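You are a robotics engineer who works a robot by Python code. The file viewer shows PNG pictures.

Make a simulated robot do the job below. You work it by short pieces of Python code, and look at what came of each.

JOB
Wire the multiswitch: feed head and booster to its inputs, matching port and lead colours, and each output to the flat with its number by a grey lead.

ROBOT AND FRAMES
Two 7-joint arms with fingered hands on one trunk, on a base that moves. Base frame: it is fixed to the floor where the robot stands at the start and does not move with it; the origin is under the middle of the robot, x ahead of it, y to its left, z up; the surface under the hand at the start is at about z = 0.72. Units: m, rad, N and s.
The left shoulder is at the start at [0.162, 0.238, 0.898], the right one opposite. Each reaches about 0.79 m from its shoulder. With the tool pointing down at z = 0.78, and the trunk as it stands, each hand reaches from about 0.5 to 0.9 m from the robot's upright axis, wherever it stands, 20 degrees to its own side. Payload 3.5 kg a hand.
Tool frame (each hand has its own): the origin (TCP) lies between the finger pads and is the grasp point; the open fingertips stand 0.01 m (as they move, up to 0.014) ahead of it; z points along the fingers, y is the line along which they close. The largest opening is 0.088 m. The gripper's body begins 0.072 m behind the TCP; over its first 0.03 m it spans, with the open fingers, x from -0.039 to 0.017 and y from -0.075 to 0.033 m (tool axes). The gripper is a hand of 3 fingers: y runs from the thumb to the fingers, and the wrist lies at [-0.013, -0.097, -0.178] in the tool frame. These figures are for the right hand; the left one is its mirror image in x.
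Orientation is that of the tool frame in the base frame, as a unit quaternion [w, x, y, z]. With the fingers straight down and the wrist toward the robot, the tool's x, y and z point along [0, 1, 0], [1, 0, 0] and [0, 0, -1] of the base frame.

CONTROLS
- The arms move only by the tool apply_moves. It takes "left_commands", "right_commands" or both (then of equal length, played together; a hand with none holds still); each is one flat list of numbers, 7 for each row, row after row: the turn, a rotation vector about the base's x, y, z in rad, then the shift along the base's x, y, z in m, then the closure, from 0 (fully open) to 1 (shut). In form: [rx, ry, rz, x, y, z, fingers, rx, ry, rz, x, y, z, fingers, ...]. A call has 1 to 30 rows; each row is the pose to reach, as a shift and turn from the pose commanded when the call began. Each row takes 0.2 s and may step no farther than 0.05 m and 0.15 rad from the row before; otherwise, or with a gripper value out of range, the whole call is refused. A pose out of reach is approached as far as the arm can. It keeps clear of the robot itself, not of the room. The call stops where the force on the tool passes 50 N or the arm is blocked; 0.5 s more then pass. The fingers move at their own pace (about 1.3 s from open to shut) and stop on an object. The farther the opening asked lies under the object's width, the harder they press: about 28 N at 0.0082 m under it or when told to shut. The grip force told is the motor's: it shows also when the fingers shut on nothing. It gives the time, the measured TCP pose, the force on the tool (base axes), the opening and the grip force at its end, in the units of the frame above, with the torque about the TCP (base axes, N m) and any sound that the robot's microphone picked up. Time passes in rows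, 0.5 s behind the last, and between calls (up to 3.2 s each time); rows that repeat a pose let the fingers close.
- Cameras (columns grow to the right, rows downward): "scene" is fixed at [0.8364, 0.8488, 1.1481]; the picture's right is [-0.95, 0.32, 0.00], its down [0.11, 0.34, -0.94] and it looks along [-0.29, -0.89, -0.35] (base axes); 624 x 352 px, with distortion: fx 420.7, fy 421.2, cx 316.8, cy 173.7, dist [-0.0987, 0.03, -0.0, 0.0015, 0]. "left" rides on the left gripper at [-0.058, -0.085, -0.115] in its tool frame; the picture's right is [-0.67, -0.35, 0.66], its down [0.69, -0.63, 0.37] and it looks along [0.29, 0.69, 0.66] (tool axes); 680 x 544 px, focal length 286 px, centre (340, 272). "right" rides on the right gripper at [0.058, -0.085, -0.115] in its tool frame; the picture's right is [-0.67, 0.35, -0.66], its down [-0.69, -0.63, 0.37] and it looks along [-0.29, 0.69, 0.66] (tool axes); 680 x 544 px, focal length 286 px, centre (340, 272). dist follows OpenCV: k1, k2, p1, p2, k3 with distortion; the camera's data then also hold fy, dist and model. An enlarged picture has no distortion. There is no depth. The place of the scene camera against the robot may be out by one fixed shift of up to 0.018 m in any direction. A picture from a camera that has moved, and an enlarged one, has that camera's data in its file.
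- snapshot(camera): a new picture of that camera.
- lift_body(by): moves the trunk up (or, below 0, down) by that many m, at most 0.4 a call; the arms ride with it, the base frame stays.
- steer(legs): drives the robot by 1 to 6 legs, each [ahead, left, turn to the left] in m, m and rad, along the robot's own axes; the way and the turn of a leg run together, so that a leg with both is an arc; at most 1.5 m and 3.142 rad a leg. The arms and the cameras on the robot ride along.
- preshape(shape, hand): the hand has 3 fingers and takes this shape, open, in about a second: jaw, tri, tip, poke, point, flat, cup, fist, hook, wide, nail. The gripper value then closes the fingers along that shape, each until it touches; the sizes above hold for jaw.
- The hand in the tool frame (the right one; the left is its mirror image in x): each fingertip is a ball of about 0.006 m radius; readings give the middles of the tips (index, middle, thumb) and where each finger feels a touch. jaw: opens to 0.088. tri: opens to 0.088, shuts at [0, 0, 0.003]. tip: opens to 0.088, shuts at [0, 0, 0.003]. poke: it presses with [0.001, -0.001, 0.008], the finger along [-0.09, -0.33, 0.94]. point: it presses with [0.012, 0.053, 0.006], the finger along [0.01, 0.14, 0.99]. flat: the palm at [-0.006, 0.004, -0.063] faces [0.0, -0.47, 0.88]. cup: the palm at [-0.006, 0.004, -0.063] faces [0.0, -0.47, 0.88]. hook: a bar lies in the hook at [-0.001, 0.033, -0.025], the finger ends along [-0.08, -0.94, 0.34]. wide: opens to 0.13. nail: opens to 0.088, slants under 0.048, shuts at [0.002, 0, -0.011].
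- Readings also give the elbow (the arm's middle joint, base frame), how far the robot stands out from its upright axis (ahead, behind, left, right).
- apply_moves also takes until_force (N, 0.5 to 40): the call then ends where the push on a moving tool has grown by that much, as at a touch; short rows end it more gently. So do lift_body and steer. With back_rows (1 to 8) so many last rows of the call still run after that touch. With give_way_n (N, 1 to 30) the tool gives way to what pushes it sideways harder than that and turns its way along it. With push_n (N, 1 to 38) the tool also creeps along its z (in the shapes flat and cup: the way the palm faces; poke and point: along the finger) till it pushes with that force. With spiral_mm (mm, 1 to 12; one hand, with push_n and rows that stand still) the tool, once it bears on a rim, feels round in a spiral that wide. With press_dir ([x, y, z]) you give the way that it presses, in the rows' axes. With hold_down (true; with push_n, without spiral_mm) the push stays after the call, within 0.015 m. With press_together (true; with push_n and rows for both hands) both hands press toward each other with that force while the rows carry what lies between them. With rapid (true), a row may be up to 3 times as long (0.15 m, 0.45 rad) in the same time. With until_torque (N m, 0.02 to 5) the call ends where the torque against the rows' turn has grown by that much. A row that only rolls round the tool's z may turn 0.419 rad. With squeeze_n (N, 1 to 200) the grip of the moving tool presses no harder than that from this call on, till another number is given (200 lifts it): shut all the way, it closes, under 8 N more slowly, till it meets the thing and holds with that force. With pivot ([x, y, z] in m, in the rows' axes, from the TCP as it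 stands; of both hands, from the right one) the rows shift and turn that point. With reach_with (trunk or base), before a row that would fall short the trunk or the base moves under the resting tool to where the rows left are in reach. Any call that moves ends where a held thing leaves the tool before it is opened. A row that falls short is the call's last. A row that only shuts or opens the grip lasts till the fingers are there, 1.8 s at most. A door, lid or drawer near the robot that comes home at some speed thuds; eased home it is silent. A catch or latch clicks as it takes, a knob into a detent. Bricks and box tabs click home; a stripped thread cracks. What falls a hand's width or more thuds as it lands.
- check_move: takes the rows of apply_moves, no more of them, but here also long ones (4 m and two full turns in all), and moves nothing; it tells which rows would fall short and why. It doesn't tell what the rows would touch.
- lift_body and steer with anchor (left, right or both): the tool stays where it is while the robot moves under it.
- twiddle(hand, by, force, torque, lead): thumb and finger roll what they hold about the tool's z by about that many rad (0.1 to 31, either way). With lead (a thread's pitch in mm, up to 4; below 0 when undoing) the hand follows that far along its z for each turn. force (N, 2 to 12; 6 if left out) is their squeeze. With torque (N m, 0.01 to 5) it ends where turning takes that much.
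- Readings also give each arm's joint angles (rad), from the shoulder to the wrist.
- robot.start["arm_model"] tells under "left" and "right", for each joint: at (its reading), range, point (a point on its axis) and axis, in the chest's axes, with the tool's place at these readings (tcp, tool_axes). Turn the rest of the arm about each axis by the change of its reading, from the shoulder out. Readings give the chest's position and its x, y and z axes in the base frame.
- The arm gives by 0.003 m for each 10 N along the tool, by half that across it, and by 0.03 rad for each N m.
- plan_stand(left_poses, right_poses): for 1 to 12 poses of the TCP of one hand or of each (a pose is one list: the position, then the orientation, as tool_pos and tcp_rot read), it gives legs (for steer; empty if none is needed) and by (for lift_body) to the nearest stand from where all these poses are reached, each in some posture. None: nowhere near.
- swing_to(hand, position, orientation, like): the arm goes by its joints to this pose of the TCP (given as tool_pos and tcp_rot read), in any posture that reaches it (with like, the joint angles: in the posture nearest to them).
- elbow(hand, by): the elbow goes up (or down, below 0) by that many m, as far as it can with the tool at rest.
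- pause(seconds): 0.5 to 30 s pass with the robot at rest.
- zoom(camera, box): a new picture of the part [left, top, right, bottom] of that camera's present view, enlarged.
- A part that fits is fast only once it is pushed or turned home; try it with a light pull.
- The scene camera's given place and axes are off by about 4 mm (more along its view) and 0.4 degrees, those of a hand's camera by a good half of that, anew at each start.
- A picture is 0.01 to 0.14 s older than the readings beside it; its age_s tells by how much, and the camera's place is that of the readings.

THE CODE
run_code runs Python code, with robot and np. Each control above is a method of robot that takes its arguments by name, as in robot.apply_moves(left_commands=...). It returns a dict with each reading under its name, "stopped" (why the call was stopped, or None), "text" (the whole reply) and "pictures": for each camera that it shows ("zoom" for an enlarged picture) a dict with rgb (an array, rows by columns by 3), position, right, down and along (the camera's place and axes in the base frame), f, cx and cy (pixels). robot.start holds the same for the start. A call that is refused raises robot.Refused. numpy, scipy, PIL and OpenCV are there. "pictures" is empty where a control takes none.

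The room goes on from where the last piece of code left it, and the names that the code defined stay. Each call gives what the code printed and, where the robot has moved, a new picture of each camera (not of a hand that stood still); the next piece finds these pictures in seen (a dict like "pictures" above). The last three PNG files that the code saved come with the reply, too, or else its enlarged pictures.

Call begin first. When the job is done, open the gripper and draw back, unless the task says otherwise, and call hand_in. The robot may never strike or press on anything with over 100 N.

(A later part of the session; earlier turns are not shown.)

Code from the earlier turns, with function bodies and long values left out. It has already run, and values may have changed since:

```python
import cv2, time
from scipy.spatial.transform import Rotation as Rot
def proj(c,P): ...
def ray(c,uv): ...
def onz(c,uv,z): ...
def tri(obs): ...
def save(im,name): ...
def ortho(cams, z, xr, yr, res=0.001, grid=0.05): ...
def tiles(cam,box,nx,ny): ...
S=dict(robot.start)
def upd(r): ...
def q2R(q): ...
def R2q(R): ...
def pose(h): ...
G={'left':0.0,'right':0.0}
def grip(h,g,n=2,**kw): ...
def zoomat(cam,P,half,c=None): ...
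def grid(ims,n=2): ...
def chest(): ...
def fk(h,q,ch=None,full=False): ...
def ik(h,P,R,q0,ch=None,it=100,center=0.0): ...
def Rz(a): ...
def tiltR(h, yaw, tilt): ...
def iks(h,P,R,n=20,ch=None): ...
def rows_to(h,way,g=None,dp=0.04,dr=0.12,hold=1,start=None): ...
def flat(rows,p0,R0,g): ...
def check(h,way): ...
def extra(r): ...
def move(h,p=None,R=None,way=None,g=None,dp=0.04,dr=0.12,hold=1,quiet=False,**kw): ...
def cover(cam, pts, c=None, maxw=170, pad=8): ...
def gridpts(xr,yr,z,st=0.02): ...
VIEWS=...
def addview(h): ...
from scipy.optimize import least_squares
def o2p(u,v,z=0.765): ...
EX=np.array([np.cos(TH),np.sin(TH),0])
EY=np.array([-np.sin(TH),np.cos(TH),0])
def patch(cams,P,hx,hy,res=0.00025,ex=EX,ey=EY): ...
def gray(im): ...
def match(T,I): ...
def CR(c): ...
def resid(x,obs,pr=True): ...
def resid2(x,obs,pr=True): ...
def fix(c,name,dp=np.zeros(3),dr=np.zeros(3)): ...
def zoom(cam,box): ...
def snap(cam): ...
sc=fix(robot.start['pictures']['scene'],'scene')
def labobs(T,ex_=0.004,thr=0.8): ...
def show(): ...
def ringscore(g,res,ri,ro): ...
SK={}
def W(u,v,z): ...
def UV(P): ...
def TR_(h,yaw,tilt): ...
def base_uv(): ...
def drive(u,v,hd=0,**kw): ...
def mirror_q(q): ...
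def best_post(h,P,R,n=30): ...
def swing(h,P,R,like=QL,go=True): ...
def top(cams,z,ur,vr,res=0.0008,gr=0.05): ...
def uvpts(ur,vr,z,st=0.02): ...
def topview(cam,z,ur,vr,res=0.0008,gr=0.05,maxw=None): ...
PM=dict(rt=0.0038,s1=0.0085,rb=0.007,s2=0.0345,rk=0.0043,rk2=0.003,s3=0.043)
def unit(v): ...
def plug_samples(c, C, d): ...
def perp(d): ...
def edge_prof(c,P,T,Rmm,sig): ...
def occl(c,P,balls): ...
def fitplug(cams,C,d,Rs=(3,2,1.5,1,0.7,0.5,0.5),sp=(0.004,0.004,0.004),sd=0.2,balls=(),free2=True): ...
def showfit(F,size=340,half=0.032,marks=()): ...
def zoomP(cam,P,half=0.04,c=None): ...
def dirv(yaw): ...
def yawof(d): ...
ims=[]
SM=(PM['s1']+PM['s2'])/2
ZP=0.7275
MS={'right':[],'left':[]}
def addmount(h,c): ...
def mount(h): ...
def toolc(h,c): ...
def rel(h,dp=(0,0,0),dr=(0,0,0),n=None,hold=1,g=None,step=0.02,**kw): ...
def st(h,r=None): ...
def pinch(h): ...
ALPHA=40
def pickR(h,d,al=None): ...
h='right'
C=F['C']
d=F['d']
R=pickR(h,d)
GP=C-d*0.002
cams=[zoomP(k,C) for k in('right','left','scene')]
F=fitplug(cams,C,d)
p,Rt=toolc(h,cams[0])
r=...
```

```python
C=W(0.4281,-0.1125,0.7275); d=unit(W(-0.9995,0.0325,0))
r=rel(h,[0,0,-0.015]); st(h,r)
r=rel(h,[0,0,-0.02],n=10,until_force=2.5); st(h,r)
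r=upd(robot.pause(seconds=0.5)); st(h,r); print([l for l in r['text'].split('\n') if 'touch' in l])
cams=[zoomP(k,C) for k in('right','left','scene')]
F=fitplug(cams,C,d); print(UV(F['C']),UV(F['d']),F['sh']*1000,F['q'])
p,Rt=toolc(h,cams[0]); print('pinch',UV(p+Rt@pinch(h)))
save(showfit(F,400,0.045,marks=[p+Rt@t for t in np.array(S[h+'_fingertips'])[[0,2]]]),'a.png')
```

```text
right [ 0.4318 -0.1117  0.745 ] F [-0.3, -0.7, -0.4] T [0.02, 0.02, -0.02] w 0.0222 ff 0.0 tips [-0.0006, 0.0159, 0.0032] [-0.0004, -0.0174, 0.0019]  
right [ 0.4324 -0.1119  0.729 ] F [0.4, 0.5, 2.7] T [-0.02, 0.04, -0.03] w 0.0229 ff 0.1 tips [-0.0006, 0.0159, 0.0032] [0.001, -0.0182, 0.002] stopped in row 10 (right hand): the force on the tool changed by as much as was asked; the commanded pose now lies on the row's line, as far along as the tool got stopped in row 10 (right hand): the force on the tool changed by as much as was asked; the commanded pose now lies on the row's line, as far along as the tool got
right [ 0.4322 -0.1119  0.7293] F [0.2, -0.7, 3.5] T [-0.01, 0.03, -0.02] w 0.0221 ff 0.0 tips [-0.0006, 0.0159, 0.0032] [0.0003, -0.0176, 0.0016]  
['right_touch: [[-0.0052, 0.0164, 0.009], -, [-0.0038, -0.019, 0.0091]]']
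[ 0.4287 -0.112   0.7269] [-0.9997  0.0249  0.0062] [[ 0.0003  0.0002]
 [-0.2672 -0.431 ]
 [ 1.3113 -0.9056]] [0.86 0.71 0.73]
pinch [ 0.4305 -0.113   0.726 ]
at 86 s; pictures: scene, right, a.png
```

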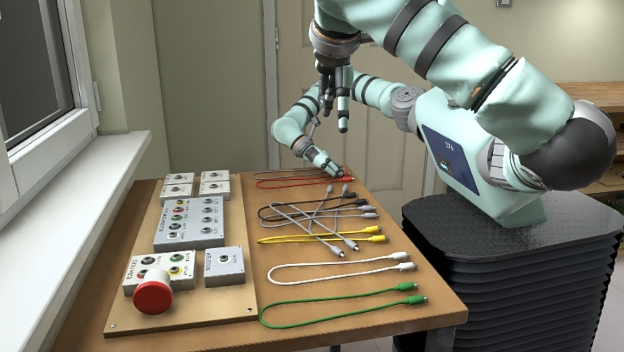

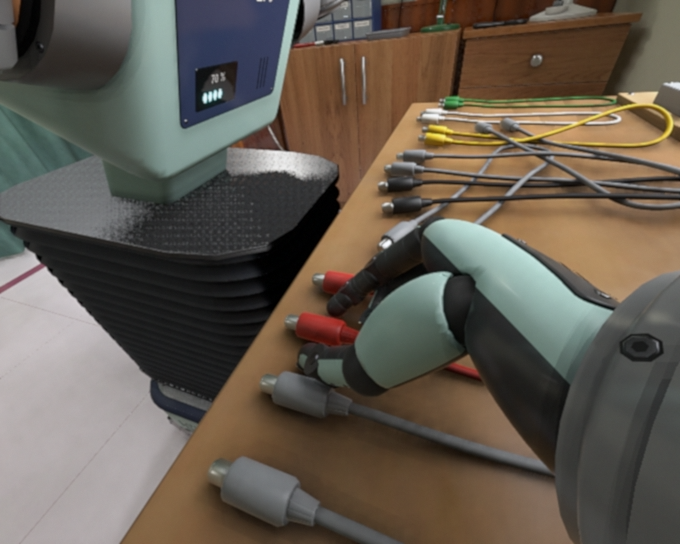

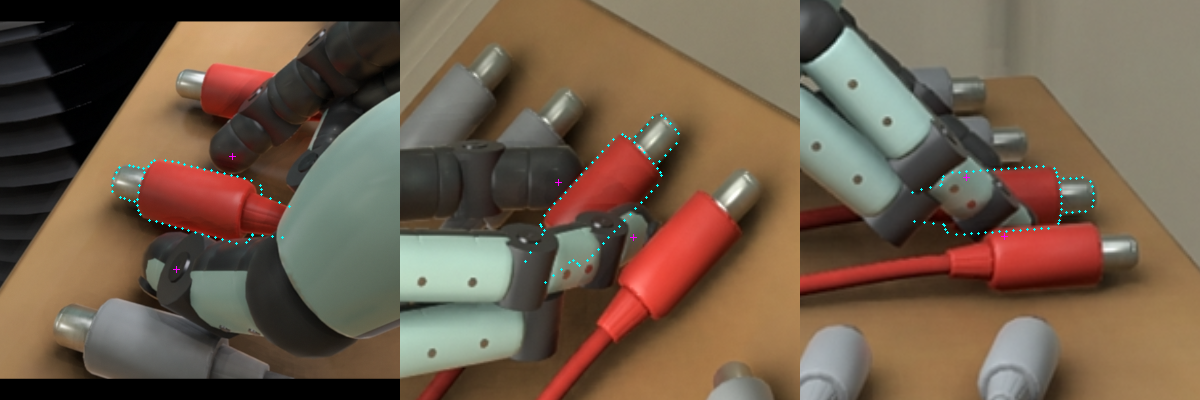

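```python
r=rel(h,[0,0,0.0008]); 
r=grip(h,1.0,3); st(h,r); print([l for l in r['text'].split('\n') if 'touch' in l])
r=rel(h,[0,0,0.03],n=4); st(h,r); print([l for l in r['text'].split('\n') if 'touch' in l])
def fingerballs(h,p,R):
    t=np.array(S[h+'_fingertips']); sx=1 if h=='right' else -1; out=[]
    for k in np.linspace(0,1,6):
        out.append((p+R@(t[0]+k*np.array([0.002*sx,0.010,-0.025])),0.0065)); out.append((p+R@(t[2]+k*np.array([0,-0.010,-0.022])),0.0072))
    return out
INH={}
def inhand(h,cams=None,init=None,show=True,Rs=(3,2,1.5,1,0.7,0.5,0.5),name='a.png'):
    c0=snap(h); addmount(h,c0); p,R=toolc(h,c0); sx=1 if h=='right' else -1; a=np.radians(ALPHA)
    if init is None:
        dt=np.array([sx*np.sin(a),0,np.cos(a)]); init=(pinch(h)+dt*0.002,dt)
    C=p+R@init[0]; d=R@init[1]
    cs=[zoomP(h,C,c=c0)]+[zoomP(k,C) for k in (cams if cams is not None else [])]
    cs=[c for c in cs if c is not None]
    F=fitplug(cs,C,d,Rs=Rs,sp=(0.002,)*3,balls=fingerballs(h,p,R))
    Ct=R.T@(F['C']-p); dt=R.T@F['d']; INH[h]=(Ct,dt); F['p']=p; F['R']=R
    print('in hand C',(Ct*1000).round(1),'alpha %.1f side %.1f'%(np.degrees(np.arctan2(sx*dt[0],dt[2])),np.degrees(np.arcsin(dt[1]))),'q',F['q'],'sh',(F['sh'][1:]*1000).round(1).tolist())
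    if show: save(showfit(F,360,0.035),name)
    return F
F=inhand(h,[],show=False); F=inhand(h,['left','scene'])
```

```text
right [ 0.4306 -0.1131  0.7302] F [-0.5, -0.5, 1.5] T [0.02, -0.01, 0.0] w 0.0105 ff 28.2 tips [0.0013, 0.0102, 0.0022] [-0.0003, -0.009, 0.0008]  
['right_touch: [[-0.0006, 0.007, 0.0025], -, [-0.0004, -0.0062, 0.002]]']
right [ 0.4308 -0.1128  0.7606] F [0.3, 0.0, -0.4] T [0.01, 0.05, -0.02] w 0.0103 ff 28.3 tips [0.0013, 0.0102, 0.0022] [-0.004, -0.0092, 0.0007]  
['right_touch: [[0.0002, 0.0072, 0.0031], -, [-0.003, -0.0047, 0.0022]]']
in hand C [-1.3  0.5  3. ] alpha 40.6 side -11.3 q [0.76] sh []
in hand C [-1.9  1.6  4.6] alpha 37.9 side -9.6 q [0.73 0.91 0.93] sh [[0.3, -0.6], [1.4, -0.5]]
at 90 s; pictures: scene, right, a.png
```

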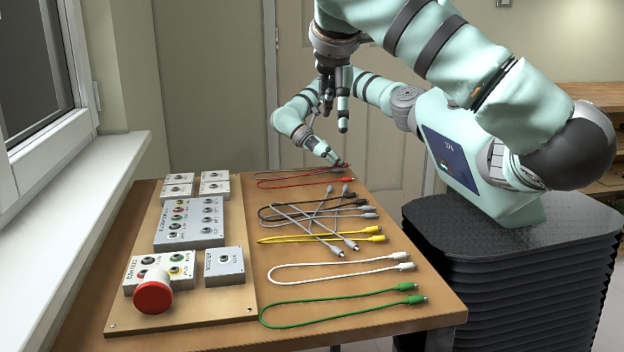

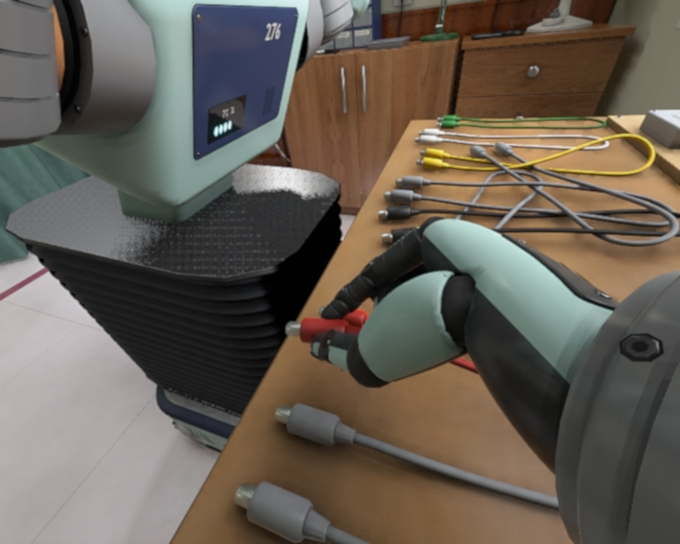

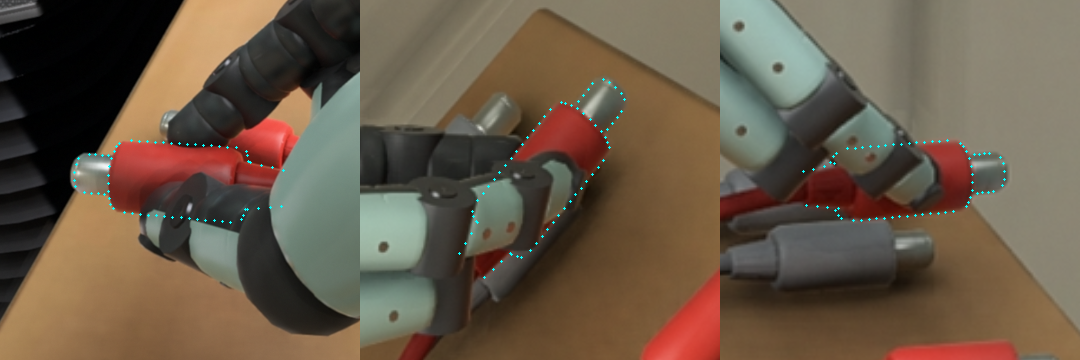

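```python
for i in range(2):
    r=upd(robot.pause(seconds=3)); st(h,r)
    F=inhand(h,['left','scene'],init=INH[h])
```

```text
right [ 0.4308 -0.1128  0.7604] F [0.0, -0.4, 0.4] T [0.0, 0.01, 0.01] w 0.0091 ff 27.9 tips [0.0006, 0.0095, 0.0019] [-0.0066, -0.0068, 0.0002]  
in hand C [-2.9  3.9  3.1] alpha 38.3 side -8.5 q [0.3  0.33 0.25] sh [[0.0, 0.1], [0.3, -0.2]]
right [ 0.4308 -0.1128  0.7604] F [0.1, 0.2, 0.0] T [-0.02, -0.03, 0.0] w 0.0002 ff 27.9 tips [0.0062, -0.0189, -0.0079] [-0.0023, 0.0145, -0.0074]  
in hand C [-3.1  3.   1.8] alpha 33.0 side -6.2 q [0.26 0.4  0.23] sh [[-0.5, 0.0], [-0.0, 0.3]]
at 98 s; pictures: scene, right, a.png
```

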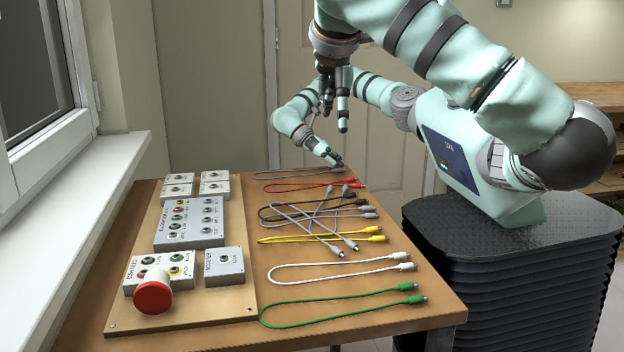

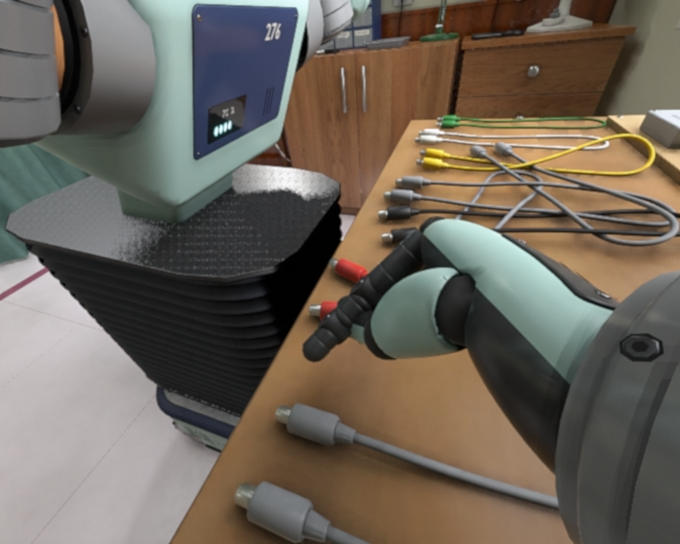

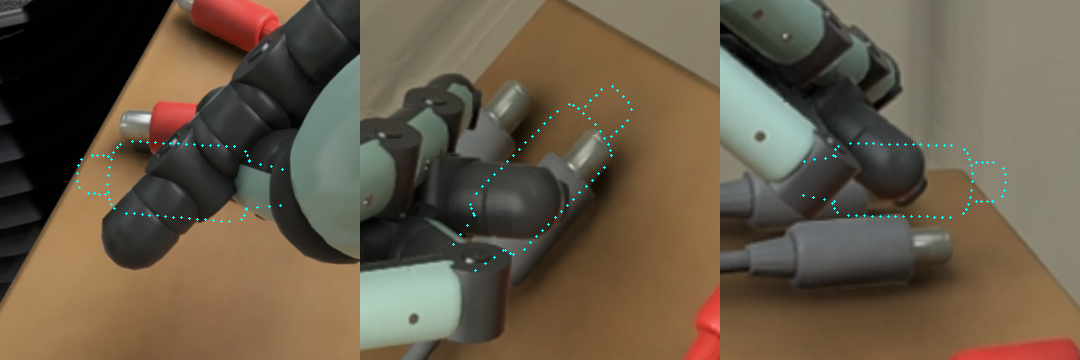

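```python
r=rel(h,[0,0,0.03]); r=grip(h,0.5,3); r=grip(h,0.74,3)
move(h,W(0.49,-0.09,0.83),TR_(h,0,-45)); st(h)
ims=[]
for cam in ('right','left'):
    im,T=topview(cam,ZP,(0.38,0.72),(-0.22,0.1),0.0006,0.05); ims.append(im)
save(np.hstack(ims),'a.png')
```

```text
right at [ 0.4771 -0.1409  0.8311] err 0.0019 0.4deg F [0.4, -1.2, -0.6] w 0.0236 q [ 1.78  1.58 -1.23  1.9  -1.03  1.87  1.95]  
right [ 0.4895 -0.0885  0.8311] F [0.4, -1.2, -0.6] T [0.0, 0.0, -0.02] w 0.0236 ff 0.1 tips [-0.0004, 0.017, 0.0028] [-0.0001, -0.0175, 0.002]
at 105 s; pictures: scene, right, a.png
```

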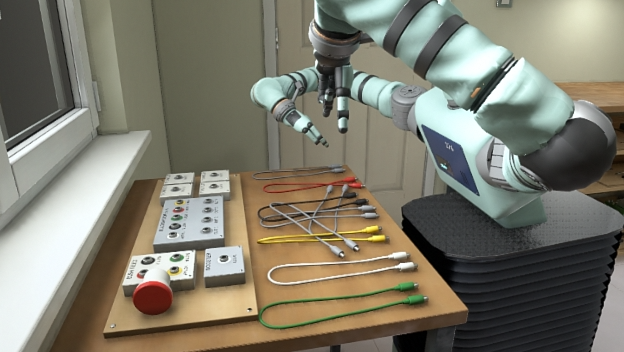

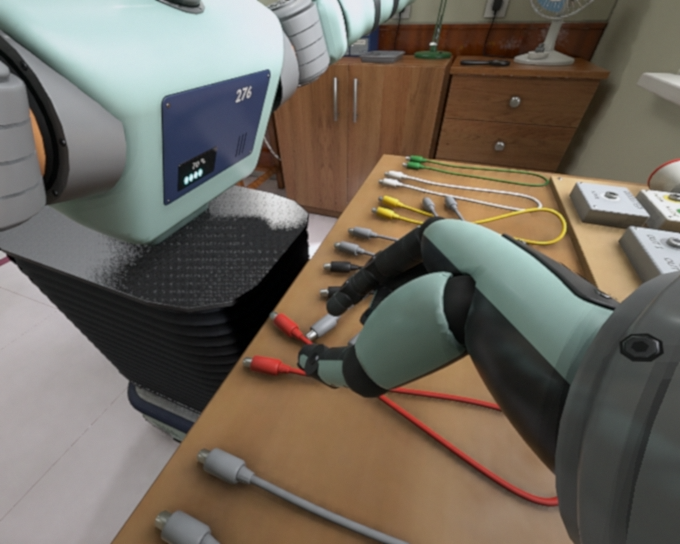

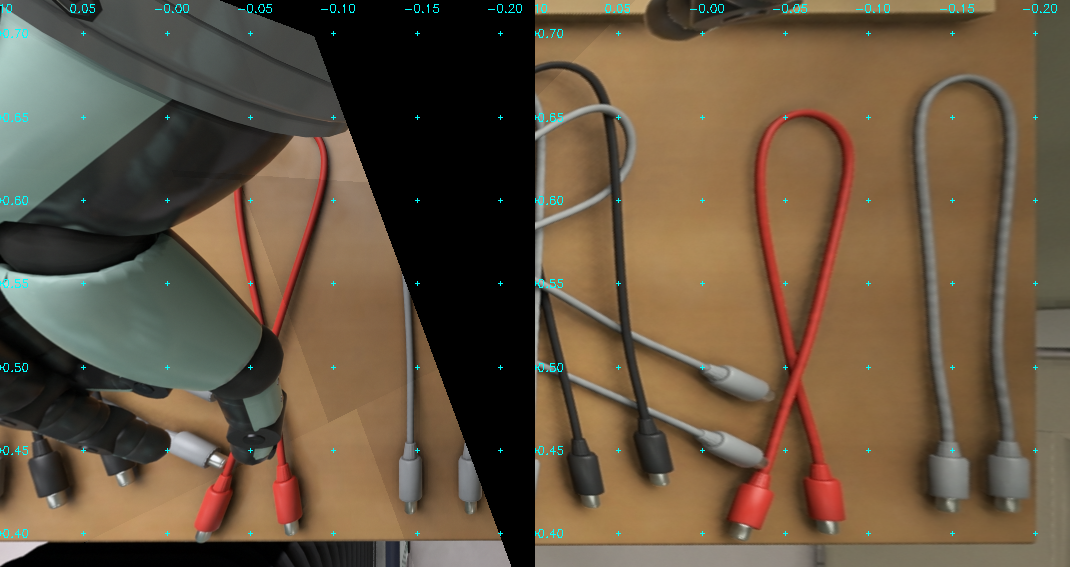

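```python
def touch(h): return S.get(h+'_touch')
def locate(u,v,yaw,cams=('right','left','scene'),z=None,show=True,Rs=(4,3,2,1.5,1,0.7,0.5,0.5),name='b.png'):
    C=W(u,v,z or ZP); cs=[c for c in (zoomP(k,C) for k in cams) if c is not None]
    F=fitplug(cs,C,dirv(yaw),Rs=Rs,sp=(0.005,0.005,0.002)); print('plug',UV(F['C']),'yaw %.1f pitch %.1f'%(yawof(F['d']),np.degrees(np.arcsin(F['d'][2]))),F['q'])
    if show: save(showfit(F,240,0.04),name)
    return F
def down_on(h,C,d,al=None,back=0.002,g=0.75,hov=0.04):
    R=pickR(h,d,al); dh=unit([d[0],d[1],0]); GP=C-dh*back
    if abs(G[h]-g)>1e-3: grip(h,g,2); upd(robot.pause(seconds=0.7))
    tp=GP-R@pinch(h)*[1,1,1]
    r=move(h,tp+[0,0,hov],R,quiet=True,hold=2)
    if r['stopped'] or r['err']>0.005: return False
    p,_=pose(h); e=tp-p
    r=rel(h,[0.5*e[0],0.5*e[1],-(hov-0.02)],until_force=6)
    if r['stopped']: st(h,r); return False
    r=rel(h,[0,0,-0.026],n=13,until_force=2.0); upd(robot.pause(seconds=0.5))
    c0=snap(h); addmount(h,c0); p,Rt=toolc(h,c0); pc=p+Rt@pinch(h)
    F=fitplug([zoomP(h,C,c=c0)],[C[0],C[1],C[2]],d,Rs=(3,2,1.5,1,0.7,0.5),sp=(0.003,0.003,0.0005),sd=0.05,balls=fingerballs(h,p,Rt))
    side=np.cross([0,0,1.],dh); off=F['C']-dh*back-pc
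    print('down',UV(pc),'stop' if r['stopped'] else 'NO TOUCH','touch',touch(h),'off along %.1f side %.1f z %.1f'%(off@dh*1000,off@side*1000,off[2]*1000),F['q'])
    F['off']=off; F['side']=side; F['dh']=dh; F['pc']=pc; F['touched']=bool(r['stopped']); return F
def close_on(h,F,sq=10,up=0.0006):
    o=F['side']*np.clip(F['off']@F['side'],-0.003,0.003)+F['dh']*np.clip(F['off']@F['dh'],-0.003,0.003)
    rel(h,[0,0,up+0.0004]); rel(h,o+[0,0,-0.0004])
    r=grip(h,1.0,3,squeeze_n=sq); st(h,r); print(touch(h))
F=locate(0.418,-0.073,-2,('left','scene','right'))
D=down_on(h,F['C'],F['d']); save(showfit(D,300,0.04),'c.png')
close_on(h,D,10)
r=rel(h,[0,0,0.008]); st(h,r)
for i in range(3):
    F=inhand(h,['left','scene'],init=INH[h] if i else None); r=upd(robot.pause(seconds=3)); st(h,r)
```

```text
plug [ 0.4215 -0.0723  0.7279] yaw 8.1 pitch 0.1 [0.92 0.88 0.86]
down [ 0.4245 -0.0721  0.7282] stop touch [None, None, [-0.004, -0.0188, 0.0096]] off along 1.6 side -0.1 z -0.4 [0.78]
right [ 0.4238 -0.0712  0.7304] F [-0.1, 0.0, 1.2] T [0.0, 0.01, 0.01] w 0.0102 ff 10.0 tips [0.0015, 0.0102, 0.0037] [-0.0002, -0.011, 0.0021]  
[[-0.0003, 0.007, 0.0027], None, [0.0001, -0.0069, 0.0028]]
right [ 0.4237 -0.0716  0.7382] F [0.3, 0.7, 0.3] T [0.0, 0.02, 0.02] w 0.0087 ff 4.7 tips [0.0011, 0.0114, 0.0039] [0.0004, -0.0119, 0.0025]  
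in hand C [ 0.8 -0.   3.4] alpha 41.8 side -1.4 q [0.83 0.89 0.75] sh [[-0.5, 0.7], [-0.1, 0.3]]
right [ 0.4237 -0.0715  0.7381] F [-0.5, 0.0, -0.1] T [0.02, 0.0, -0.02] w 0.0092 ff 4.8 tips [0.0001, 0.0103, 0.0027] [0.0001, -0.0113, 0.0036]  
in hand C [ 0.5 -0.2  3.3] alpha 42.0 side 0.2 q [0.82 0.85 0.79] sh [[-0.5, 0.8], [0.0, 0.3]]
right [ 0.4237 -0.0715  0.7381] F [0.8, -0.5, 0.2] T [0.0, 0.0, 0.01] w 0.0101 ff 4.5 tips [0.0001, 0.0103, 0.0027] [0.0011, -0.0116, 0.0022]  
in hand C [ 0.3 -0.1  3.2] alpha 41.9 side -1.2 q [0.85 0.89 0.81] sh [[-0.5, 0.8], [0.0, 0.4]]
right [ 0.4237 -0.0715  0.7381] F [0.0, 0.7, -0.4] T [-0.04, 0.0, 0.01] w 0.0101 ff 5.1 tips [0.0001, 0.0103, 0.0027] [0.0011, -0.0116, 0.0022]
at 125 s; pictures: scene, right, b.png, c.png, a.png
```

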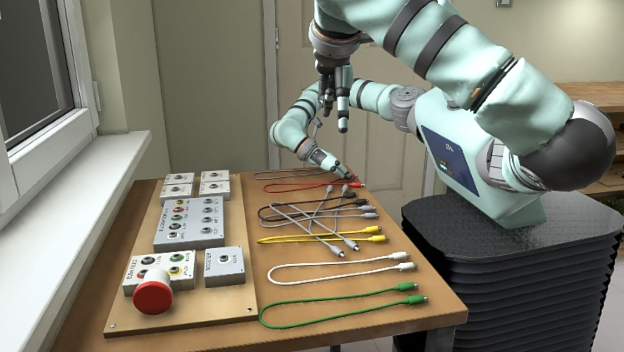

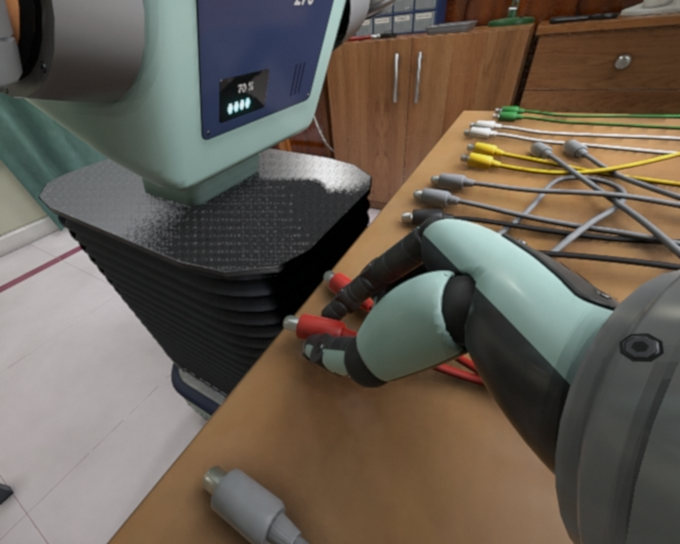

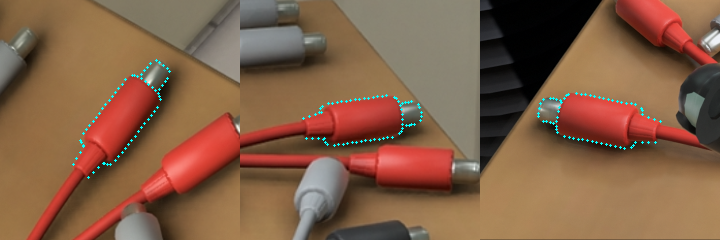

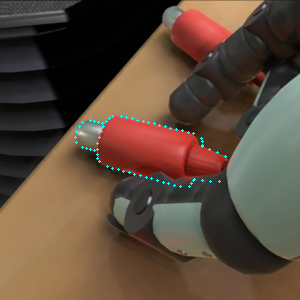

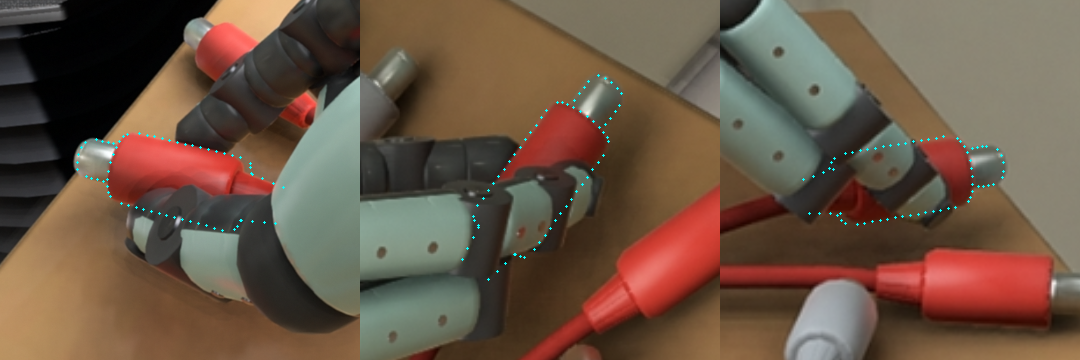

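```python
for sq in (12,16):
    r=grip(h,1.0,3,squeeze_n=sq); st(h,r)
    for i in range(3):
        r=upd(robot.pause(seconds=3)); st(h,r)
    t=np.array(S[h+'_fingertips'])
    if np.abs(t[0,0]-t[2,0])>0.003: break
c=zoomP(h,pose(h)[0]); save(c['rgb'],'a.png')
```

```text
right [ 0.4237 -0.0715  0.7381] F [-0.2, 0.4, 0.1] T [-0.02, 0.0, 0.01] w 0.0101 ff 5.5 tips [0.0001, 0.0103, 0.0027] [0.0011, -0.0116, 0.0022]  
right [ 0.4237 -0.0715  0.7381] F [-0.8, -0.2, -0.6] T [0.02, -0.04, 0.02] w 0.0097 ff 5.2 tips [0.0001, 0.0103, 0.0027] [0.0011, -0.0116, 0.0022]  
right [ 0.4237 -0.0715  0.7381] F [0.0, 0.0, -0.7] T [0.02, -0.03, -0.01] w 0.0097 ff 5.8 tips [0.0001, 0.0103, 0.0027] [0.0011, -0.0116, 0.0022]  
right [ 0.4237 -0.0715  0.7381] F [-0.5, -0.2, -0.3] T [-0.02, -0.01, 0.01] w 0.0097 ff 5.4 tips [0.0001, 0.0103, 0.0027] [0.0011, -0.0116, 0.0022]  
right [ 0.4237 -0.0715  0.7381] F [-0.7, 0.4, -0.6] T [-0.02, -0.01, -0.01] w 0.0108 ff 7.0 tips [0.0015, 0.0094, 0.0033] [0.0004, -0.0118, 0.0016]  
right [ 0.4237 -0.0715  0.7381] F [-0.6, 0.4, 0.4] T [0.01, 0.02, 0.01] w 0.0108 ff 6.9 tips [0.0007, 0.0099, 0.0035] [0.0004, -0.0118, 0.0016]  
right [ 0.4237 -0.0715  0.7381] F [-0.6, -0.7, -0.2] T [-0.02, -0.03, 0.02] w 0.0108 ff 6.9 tips [0.0007, 0.0099, 0.0035] [0.0004, -0.0118, 0.0016]  
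right [ 0.4237 -0.0715  0.7381] F [0.3, 0.1, -0.2] T [-0.01, 0.01, -0.04] w 0.0089 ff 7.0 tips [0.0017, 0.0099, 0.0035] [0.0018, -0.0103, 0.0017]
at 144 s; pictures: scene, a.png
```

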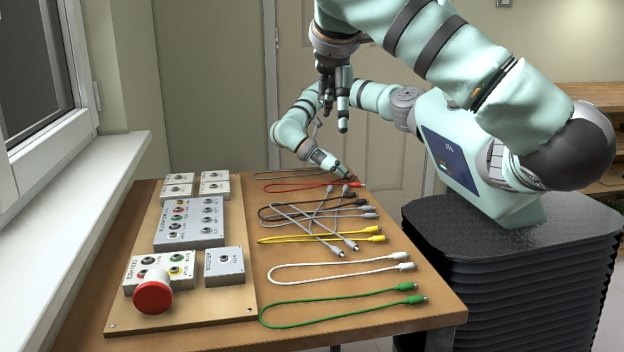

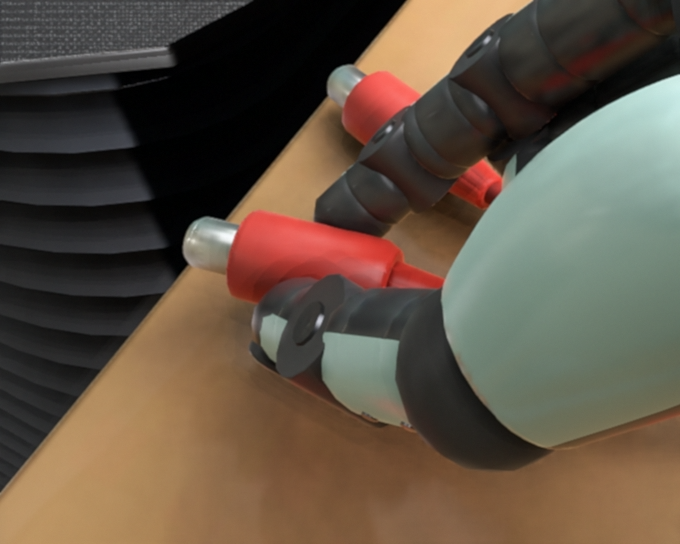

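```python
for sq in (22,28):
    r=grip(h,1.0,3,squeeze_n=sq); st(h,r)
    for i in range(4):
        r=upd(robot.pause(seconds=2)); st(h,r)
        t=np.array(S[h+'_fingertips'])
        if np.abs(t[0,0]-t[2,0])>0.003: break
    else: continue
    r=grip(h,1.0,3,squeeze_n=12); break
c=zoomP(h,pose(h)[0]); save(c['rgb'],'a.png')
```

```text
right [ 0.4237 -0.0715  0.7381] F [-0.7, 1.0, -0.3] T [0.0, 0.02, 0.01] w 0.0088 ff 9.8 tips [0.0007, 0.0104, 0.0031] [0.0018, -0.0103, 0.0017]  
right [ 0.4237 -0.0715  0.7381] F [-0.5, 0.1, -0.5] T [0.02, -0.01, -0.02] w 0.0088 ff 10.1 tips [0.0007, 0.0104, 0.0031] [0.0018, -0.0103, 0.0017]  
right [ 0.4237 -0.0715  0.7381] F [-0.3, -0.4, -0.2] T [0.03, 0.01, 0.0] w 0.0093 ff 9.5 tips [0.0007, 0.0104, 0.0031] [-0.0016, -0.0106, 0.0027]  
right [ 0.4237 -0.0715  0.7381] F [0.4, -0.2, 1.0] T [0.03, 0.03, -0.02] w 0.0091 ff 9.7 tips [0.0007, 0.0104, 0.0031] [0.0003, -0.0107, 0.0019]  
right [ 0.4237 -0.0715  0.7381] F [-0.5, 0.0, -0.1] T [-0.02, -0.02, 0.01] w 0.0091 ff 10.0 tips [0.0007, 0.0104, 0.0031] [0.0003, -0.0107, 0.0019]  
right [ 0.4237 -0.0715  0.7381] F [0.1, 0.5, -0.2] T [0.04, 0.0, 0.03] w 0.0082 ff 12.5 tips [0.0015, 0.0093, 0.0033] [0.0011, -0.0093, 0.0018]  
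right [ 0.4237 -0.0715  0.7381] F [-0.2, 0.3, 0.3] T [0.01, 0.04, -0.01] w 0.0091 ff 13.1 tips [0.0024, 0.0097, 0.0028] [0.0022, -0.01, 0.002]  
right [ 0.4237 -0.0715  0.7381] F [-0.6, -0.7, -1.0] T [-0.03, 0.0, 0.03] w 0.009 ff 12.5 tips [0.0024, 0.0097, 0.0028] [0.0026, -0.0096, 0.0014]  
right [ 0.4237 -0.0715  0.7381] F [-0.9, 0.9, -0.2] T [0.01, 0.01, -0.01] w 0.009 ff 12.5 tips [0.0024, 0.0097, 0.0028] [0.0026, -0.0096, 0.0014]  
right [ 0.4237 -0.0715  0.7381] F [0.0, 0.2, -0.4] T [0.02, 0.0, -0.02] w 0.0084 ff 12.0 tips [0.0, 0.0095, 0.0037] [0.0026, -0.0096, 0.0014]
at 162 s; pictures: scene, a.png
```

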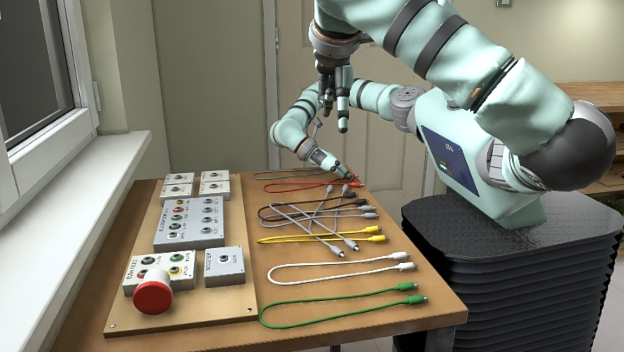

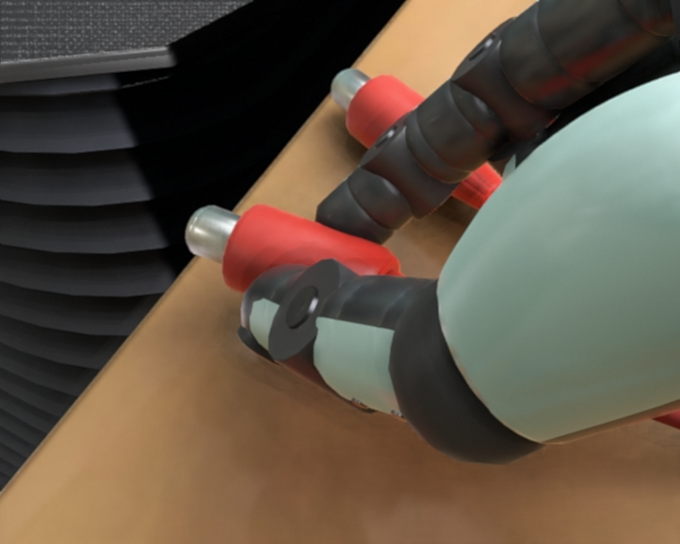

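```python
r=grip(h,1.0,2,squeeze_n=20); st(h,r)
def sigm(x): return 1/(1+np.exp(-np.clip(x,-30,30)))
def colmap(c,col):
    key='_c'+col
    if key not in c:
        lab=cv2.GaussianBlur(cv2.cvtColor(c['rgb'],cv2.COLOR_RGB2LAB).astype(np.float32),(0,0),1.0); L=lab[...,0]; a=lab[...,1]-128; b=lab[...,2]-128; ch=np.hypot(a,b)
        m={'red':lambda:sigm((a-0.55*b-8)/2),'green':lambda:sigm((-a-14)/2)*sigm((b-5)/2),'yellow':lambda:sigm((b-38-0.8*np.maximum(a-2,0))/2.5),
           'white':lambda:sigm((L-110)/10)*sigm((16-ch)/2),'grey':lambda:sigm((L-55)/8)*sigm((9-ch)/1.5),'black':lambda:sigm((115-L)/10)*sigm((9-ch)/1.5),'any':lambda:np.ones_like(L)}[col]()
        c[key]=m.astype(np.float32)
    return c[key]
def samp(im,Q): return cv2.remap(im,Q[...,0].astype(np.float32),Q[...,1].astype(np.float32),cv2.INTER_LINEAR,borderMode=cv2.BORDER_REPLICATE)
def edges(c,Ci,d,Rmm,col,balls):
    P,T,w=plug_samples(c,Ci,d); uv,n,o,g,ppm=edge_prof(c,P,T,Rmm,0.12 if Rmm<1.2 else 0.25)
    s=SM-(P-Ci)@d; body=s>PM['s1']
    inner=Ci+np.outer(SM-np.where(body,np.clip(s,PM['s1']+0.006,PM['s2']-0.006),0.005),d)
    inner=np.where((s>PM['s2']+0.0002)[:,None],Ci+np.outer(SM-s,d),inner)
    sg=np.sign(((proj(c,inner)-uv)*n).sum(1))
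    Q=uv[:,None]+o[None,:,None]*n[:,None]-0.5; st_=(sg[:,None]*n*0.45*ppm)[:,None]
    cm=colmap(c,col); ci=samp(cm,Q+st_); co=samp(cm,Q-st_)
    sc_=np.minimum(g,25)/25+0.004*g
    if col in('red','green','yellow'): sc_=np.where(body[:,None],sc_*ci*(1-0.85*co),0.7*sc_*(1-ci))
    else: sc_=np.where(body[:,None],sc_*ci*(1-0.3*co*(col!='any')),0.8*sc_)
    hh,ww=c['rgb'].shape[:2]
    w=w*occl(c,P,balls)*((uv[:,0]>2)&(uv[:,0]<ww-2)&(uv[:,1]>2)&(uv[:,1]<hh-2))
    return P,w,uv,n,o,sc_,ppm
def fit1(cams,C,d,C0,d0,Rs,sp,sd,balls,col,sh=None):
    sh=np.zeros((len(cams),2)) if sh is None else sh; sp=np.array(sp)
    for Rmm in Rs:
        obs=[]
        for i,c in enumerate(cams):
            Ci=C+c['right']*sh[i,0]+c['down']*sh[i,1]
            P,w,uv,n,o,g,ppm=edges(c,Ci,d,Rmm,col,balls)
            gw=g*np.exp(-0.5*(o/ppm/Rmm/1.1)**2); j=gw.argmax(1); gm=g[np.arange(len(j)),j]
            obs.append((P-Ci,uv+o[j][:,None]*n,n,w*np.clip(gm*2,0,1)*((j>0)&(j<40)),ppm))
        a,b=perp(d); sg=np.array([1e-5]+[0.0008]*(len(cams)-1))[:,None]
        def f(x):
            Rr=Rot.from_rotvec(a*x[3]+b*x[4]).as_matrix(); s=x[5:].reshape(-1,2); out=[]
            for i,(c,(Pl,tg,n,w,ppm)) in enumerate(zip(cams,obs)):
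                e=((proj(c,C+x[:3]+c['right']*s[i,0]+c['down']*s[i,1]+Pl@Rr.T)-tg)*n).sum(1)/ppm
                k=0.3*Rmm; out.append(np.sqrt(w)*np.sign(e)*k*np.sqrt(np.log1p((e/k)**2))/0.3)
            return np.r_[np.concatenate(out),(C+x[:3]-C0)/sp,np.cross(Rr@d,d0)/sd,(s/sg).ravel()]
        x=least_squares(f,np.r_[np.zeros(5),sh.ravel()],x_scale=np.r_[[1e-3]*3,0.05,0.05,[1e-3]*sh.size],max_nfev=12).x
        C=C+x[:3]; d=Rot.from_rotvec(a*x[3]+b*x[4]).apply(d); sh=x[5:].reshape(-1,2)
    q=[];tot=0
    for i,c in enumerate(cams):
        P,w,uv,n,o,g,ppm=edges(c,C+c['right']*sh[i,0]+c['down']*sh[i,1],d,0.25,col,balls)
        s=(np.minimum(g.max(1),1)*w).sum(); tot+=s; q.append(s/max(w.sum(),1))
    return dict(C=C,d=d,sh=sh,q=np.round(q,2),cams=cams,score=tot-0.5*(((C-C0)/sp)**2).sum()*0.5)
COL='red'
def fitplug(cams,C,d,Rs=(3,2,1.5,1,0.7,0.5,0.5),sp=(0.004,0.004,0.004),sd=0.3,balls=(),col=None,spread=0.2):
    col=col or COL; C0=np.array(C,float); d0=unit(d); a,b=perp(d0); best=None
    for ra,rb in ((0,0),(1,0),(-1,0),(0,1),(0,-1)) if spread else ((0,0),):
        F=fit1(cams,C0,Rot.from_rotvec((a*ra+b*rb)*spread).apply(d0),C0,d0,Rs,sp,sd,balls,col)
        if best is None or F['score']>best['score']: best=F
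    return best
t=time.time(); F=inhand(h,['left','scene'],init=INH[h]); print(time.time()-t)
Fa=inhand(h,[],show=False,init=INH[h]); Fa=inhand(h,['left','scene'],show=False,init=INH[h])
```

```text
right [ 0.4237 -0.0715  0.7381] F [0.2, 0.8, 0.1] T [0.04, 0.0, 0.01] w 0.0087 ff 9.4 tips [0.0007, 0.009, 0.0027] [0.0009, -0.01, 0.0022]  
in hand C [ 0.3 -0.5  3.8] alpha 42.7 side 1.4 q [0.72 0.5  0.49] sh [[-0.5, 0.7], [0.1, 0.3]]
5.169201850891113
in hand C [ 0.2 -0.3  4.1] alpha 45.8 side -0.8 q [0.75] sh []
in hand C [ 0.3 -0.4  3.9] alpha 42.8 side 1.3 q [0.72 0.48 0.47] sh [[-0.6, 0.7], [0.1, 0.4]]
at 163 s; pictures: scene, a.png
```

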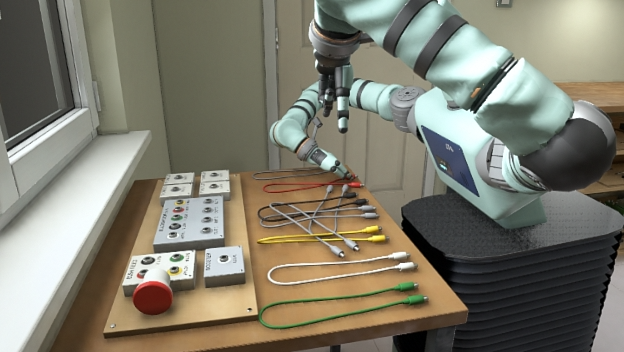

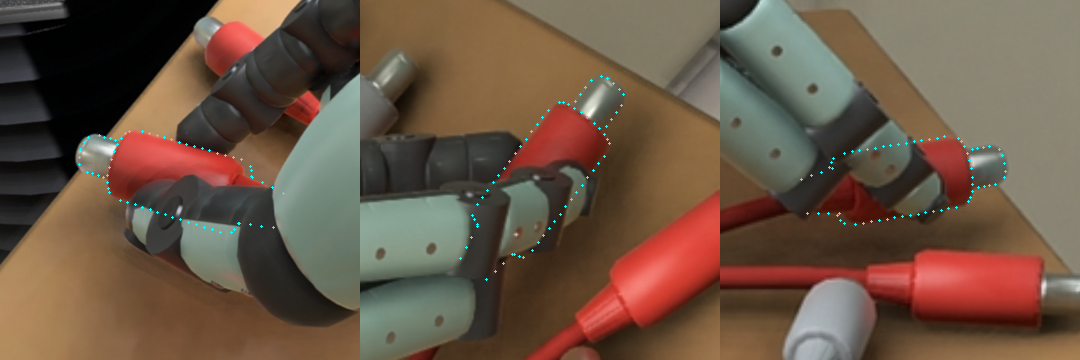

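```python
way=[(W(0.47,-0.07,0.78),TR_(h,5,-50)),(W(0.56,-0.06,0.86),TR_(h,0,-25)),(W(0.66,-0.04,0.90),TR_(h,0,5))]
print(check(h,way))
r=move(h,way=way,dp=0.025,dr=0.09); st(h,r)
F=inhand(h,['left','scene'],init=INH[h])
save(zoom('scene',[90,60,400,300])['rgb'],'b.png'); save(snap('left')['rgb'],'c.png')
```

```text
every row is in reach
right fingertips at the last pose, as now bent (base frame): [[0.652, -0.103, 0.897], [0.654, -0.114, 0.949], [0.65, -0.122, 0.897]]
right at [ 0.6518 -0.1117  0.8991] err 0.0011 0.4deg F [-0.4, -0.2, 0.4] w 0.0072 q [ 2.07  1.37 -1.14  1.64 -1.38  1.58  1.87]  
right [ 0.6601 -0.0407  0.8991] F [-0.4, -0.2, 0.4] T [0.0, 0.01, -0.01] w 0.0072 ff 9.1 tips [0.0007, 0.009, 0.0027] [-0.0001, -0.0107, 0.0016]  
in hand C [-0.7  0.2  6.6] alpha 53.3 side -3.8 q [0.68 0.56 0.71] sh [[-0.4, 0.4], [0.0, 0.2]]
at 168 s; pictures: scene, right, a.png, b.png, c.png
```

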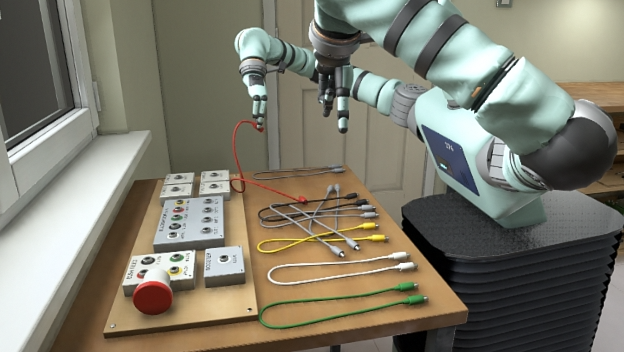

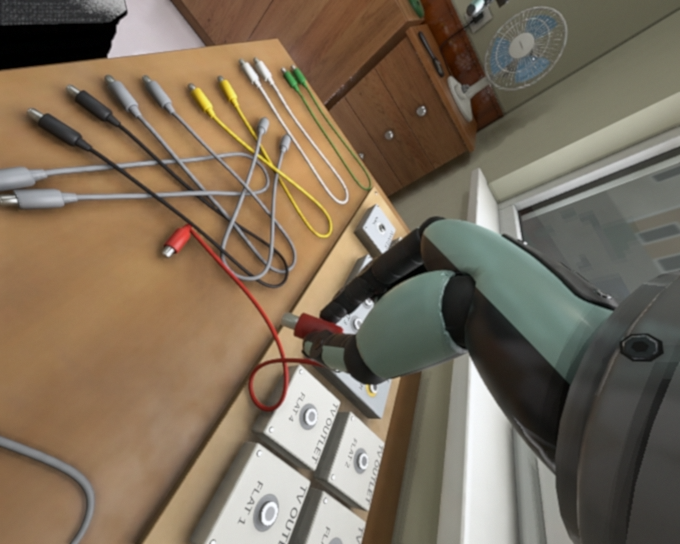

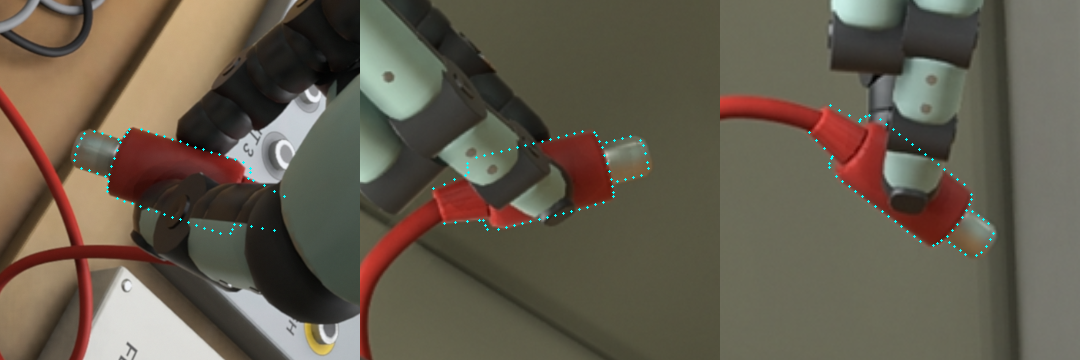

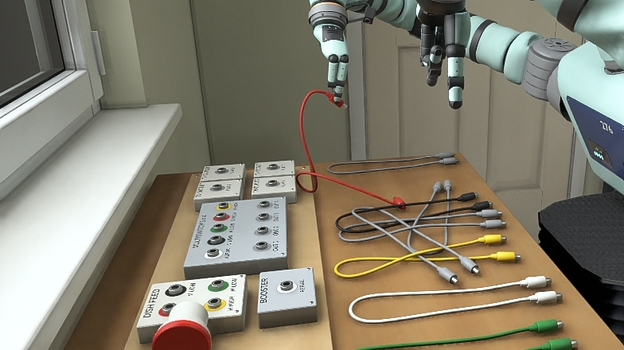

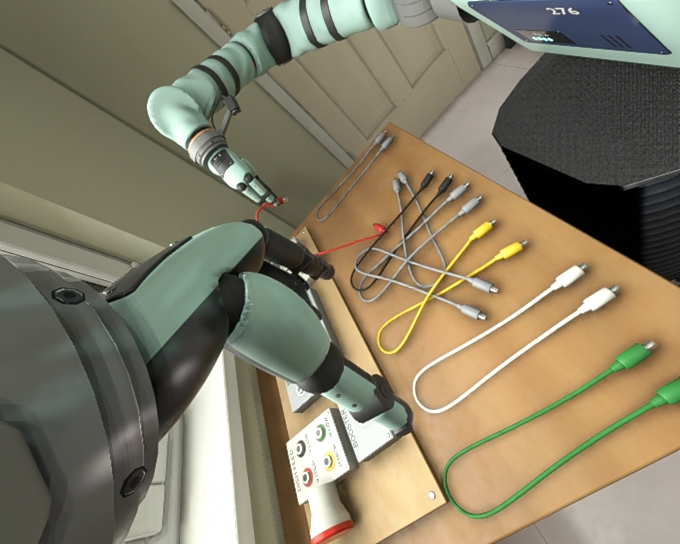

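```python
def rot_between(a,b):
    ax=np.cross(a,b); s=np.linalg.norm(ax); return np.eye(3) if s<1e-9 else Rot.from_rotvec(ax/s*np.arctan2(s,a@b)).as_matrix()
DN=np.array([0,0,-1.])
def ins_pose(h,sock,gap,yaw=0):
    Ct,dt=INH[h]; sx=1 if h=='right' else -1; al=np.degrees(np.arctan2(sx*dt[0],dt[2]))
    R=TR_(h,yaw,al); R=rot_between(R@dt,DN)@R
    return SK[sock]+[0,0,gap]-R@(Ct+dt*SM),R
P,R=ins_pose(h,'m_red',0.04)
way=[(P+[-0.04,-0.02,0.03],R),(P,R)]
print(check(h,way))
r=move(h,way=way,dp=0.03,dr=0.1); st(h,r)
F=inhand(h,['left','scene'],init=INH[h])
save(zoom('scene',[90,60,400,300])['rgb'],'b.png'); save(snap('left')['rgb'],'c.png')
```

```text
every row is in reach
right fingertips at the last pose, as now bent (base frame): [[0.85, 0.011, 0.824], [0.812, 0.001, 0.861], [0.847, -0.009, 0.824]]
right at [ 0.721  -0.0684  0.88  ] err 0.1543 27.3deg F [0.5, -0.5, -0.3] w 0.0 q [ 2.    1.28 -1.11  1.7  -1.57  1.17  2.01] stopped in row 6 (right hand): the held thing left the tool; the commanded pose is now the measured one stopped in row 6 (right hand): the held thing left the tool; the commanded pose is now the measured one
right [0.7242 0.0099 0.88  ] F [0.5, -0.5, -0.3] T [0.03, 0.04, 0.01] w 0.0 ff 15.0 tips [0.0008, 0.0058, 0.0043] [-0.0005, -0.0046, 0.0029] stopped in row 6 (right hand): the held thing left the tool; the commanded pose is now the measured one stopped in row 6 (right hand): the held thing left the tool; the commanded pose is now the measured one
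in hand C [-0.3 -3.2  7.6] alpha 53.4 side 4.5 q [0.16 0.03 0.  ] sh [[-0.6, -0.1], [-0.1, 0.0]]
at 170 s; pictures: scene, right, a.png, b.png, c.png
```

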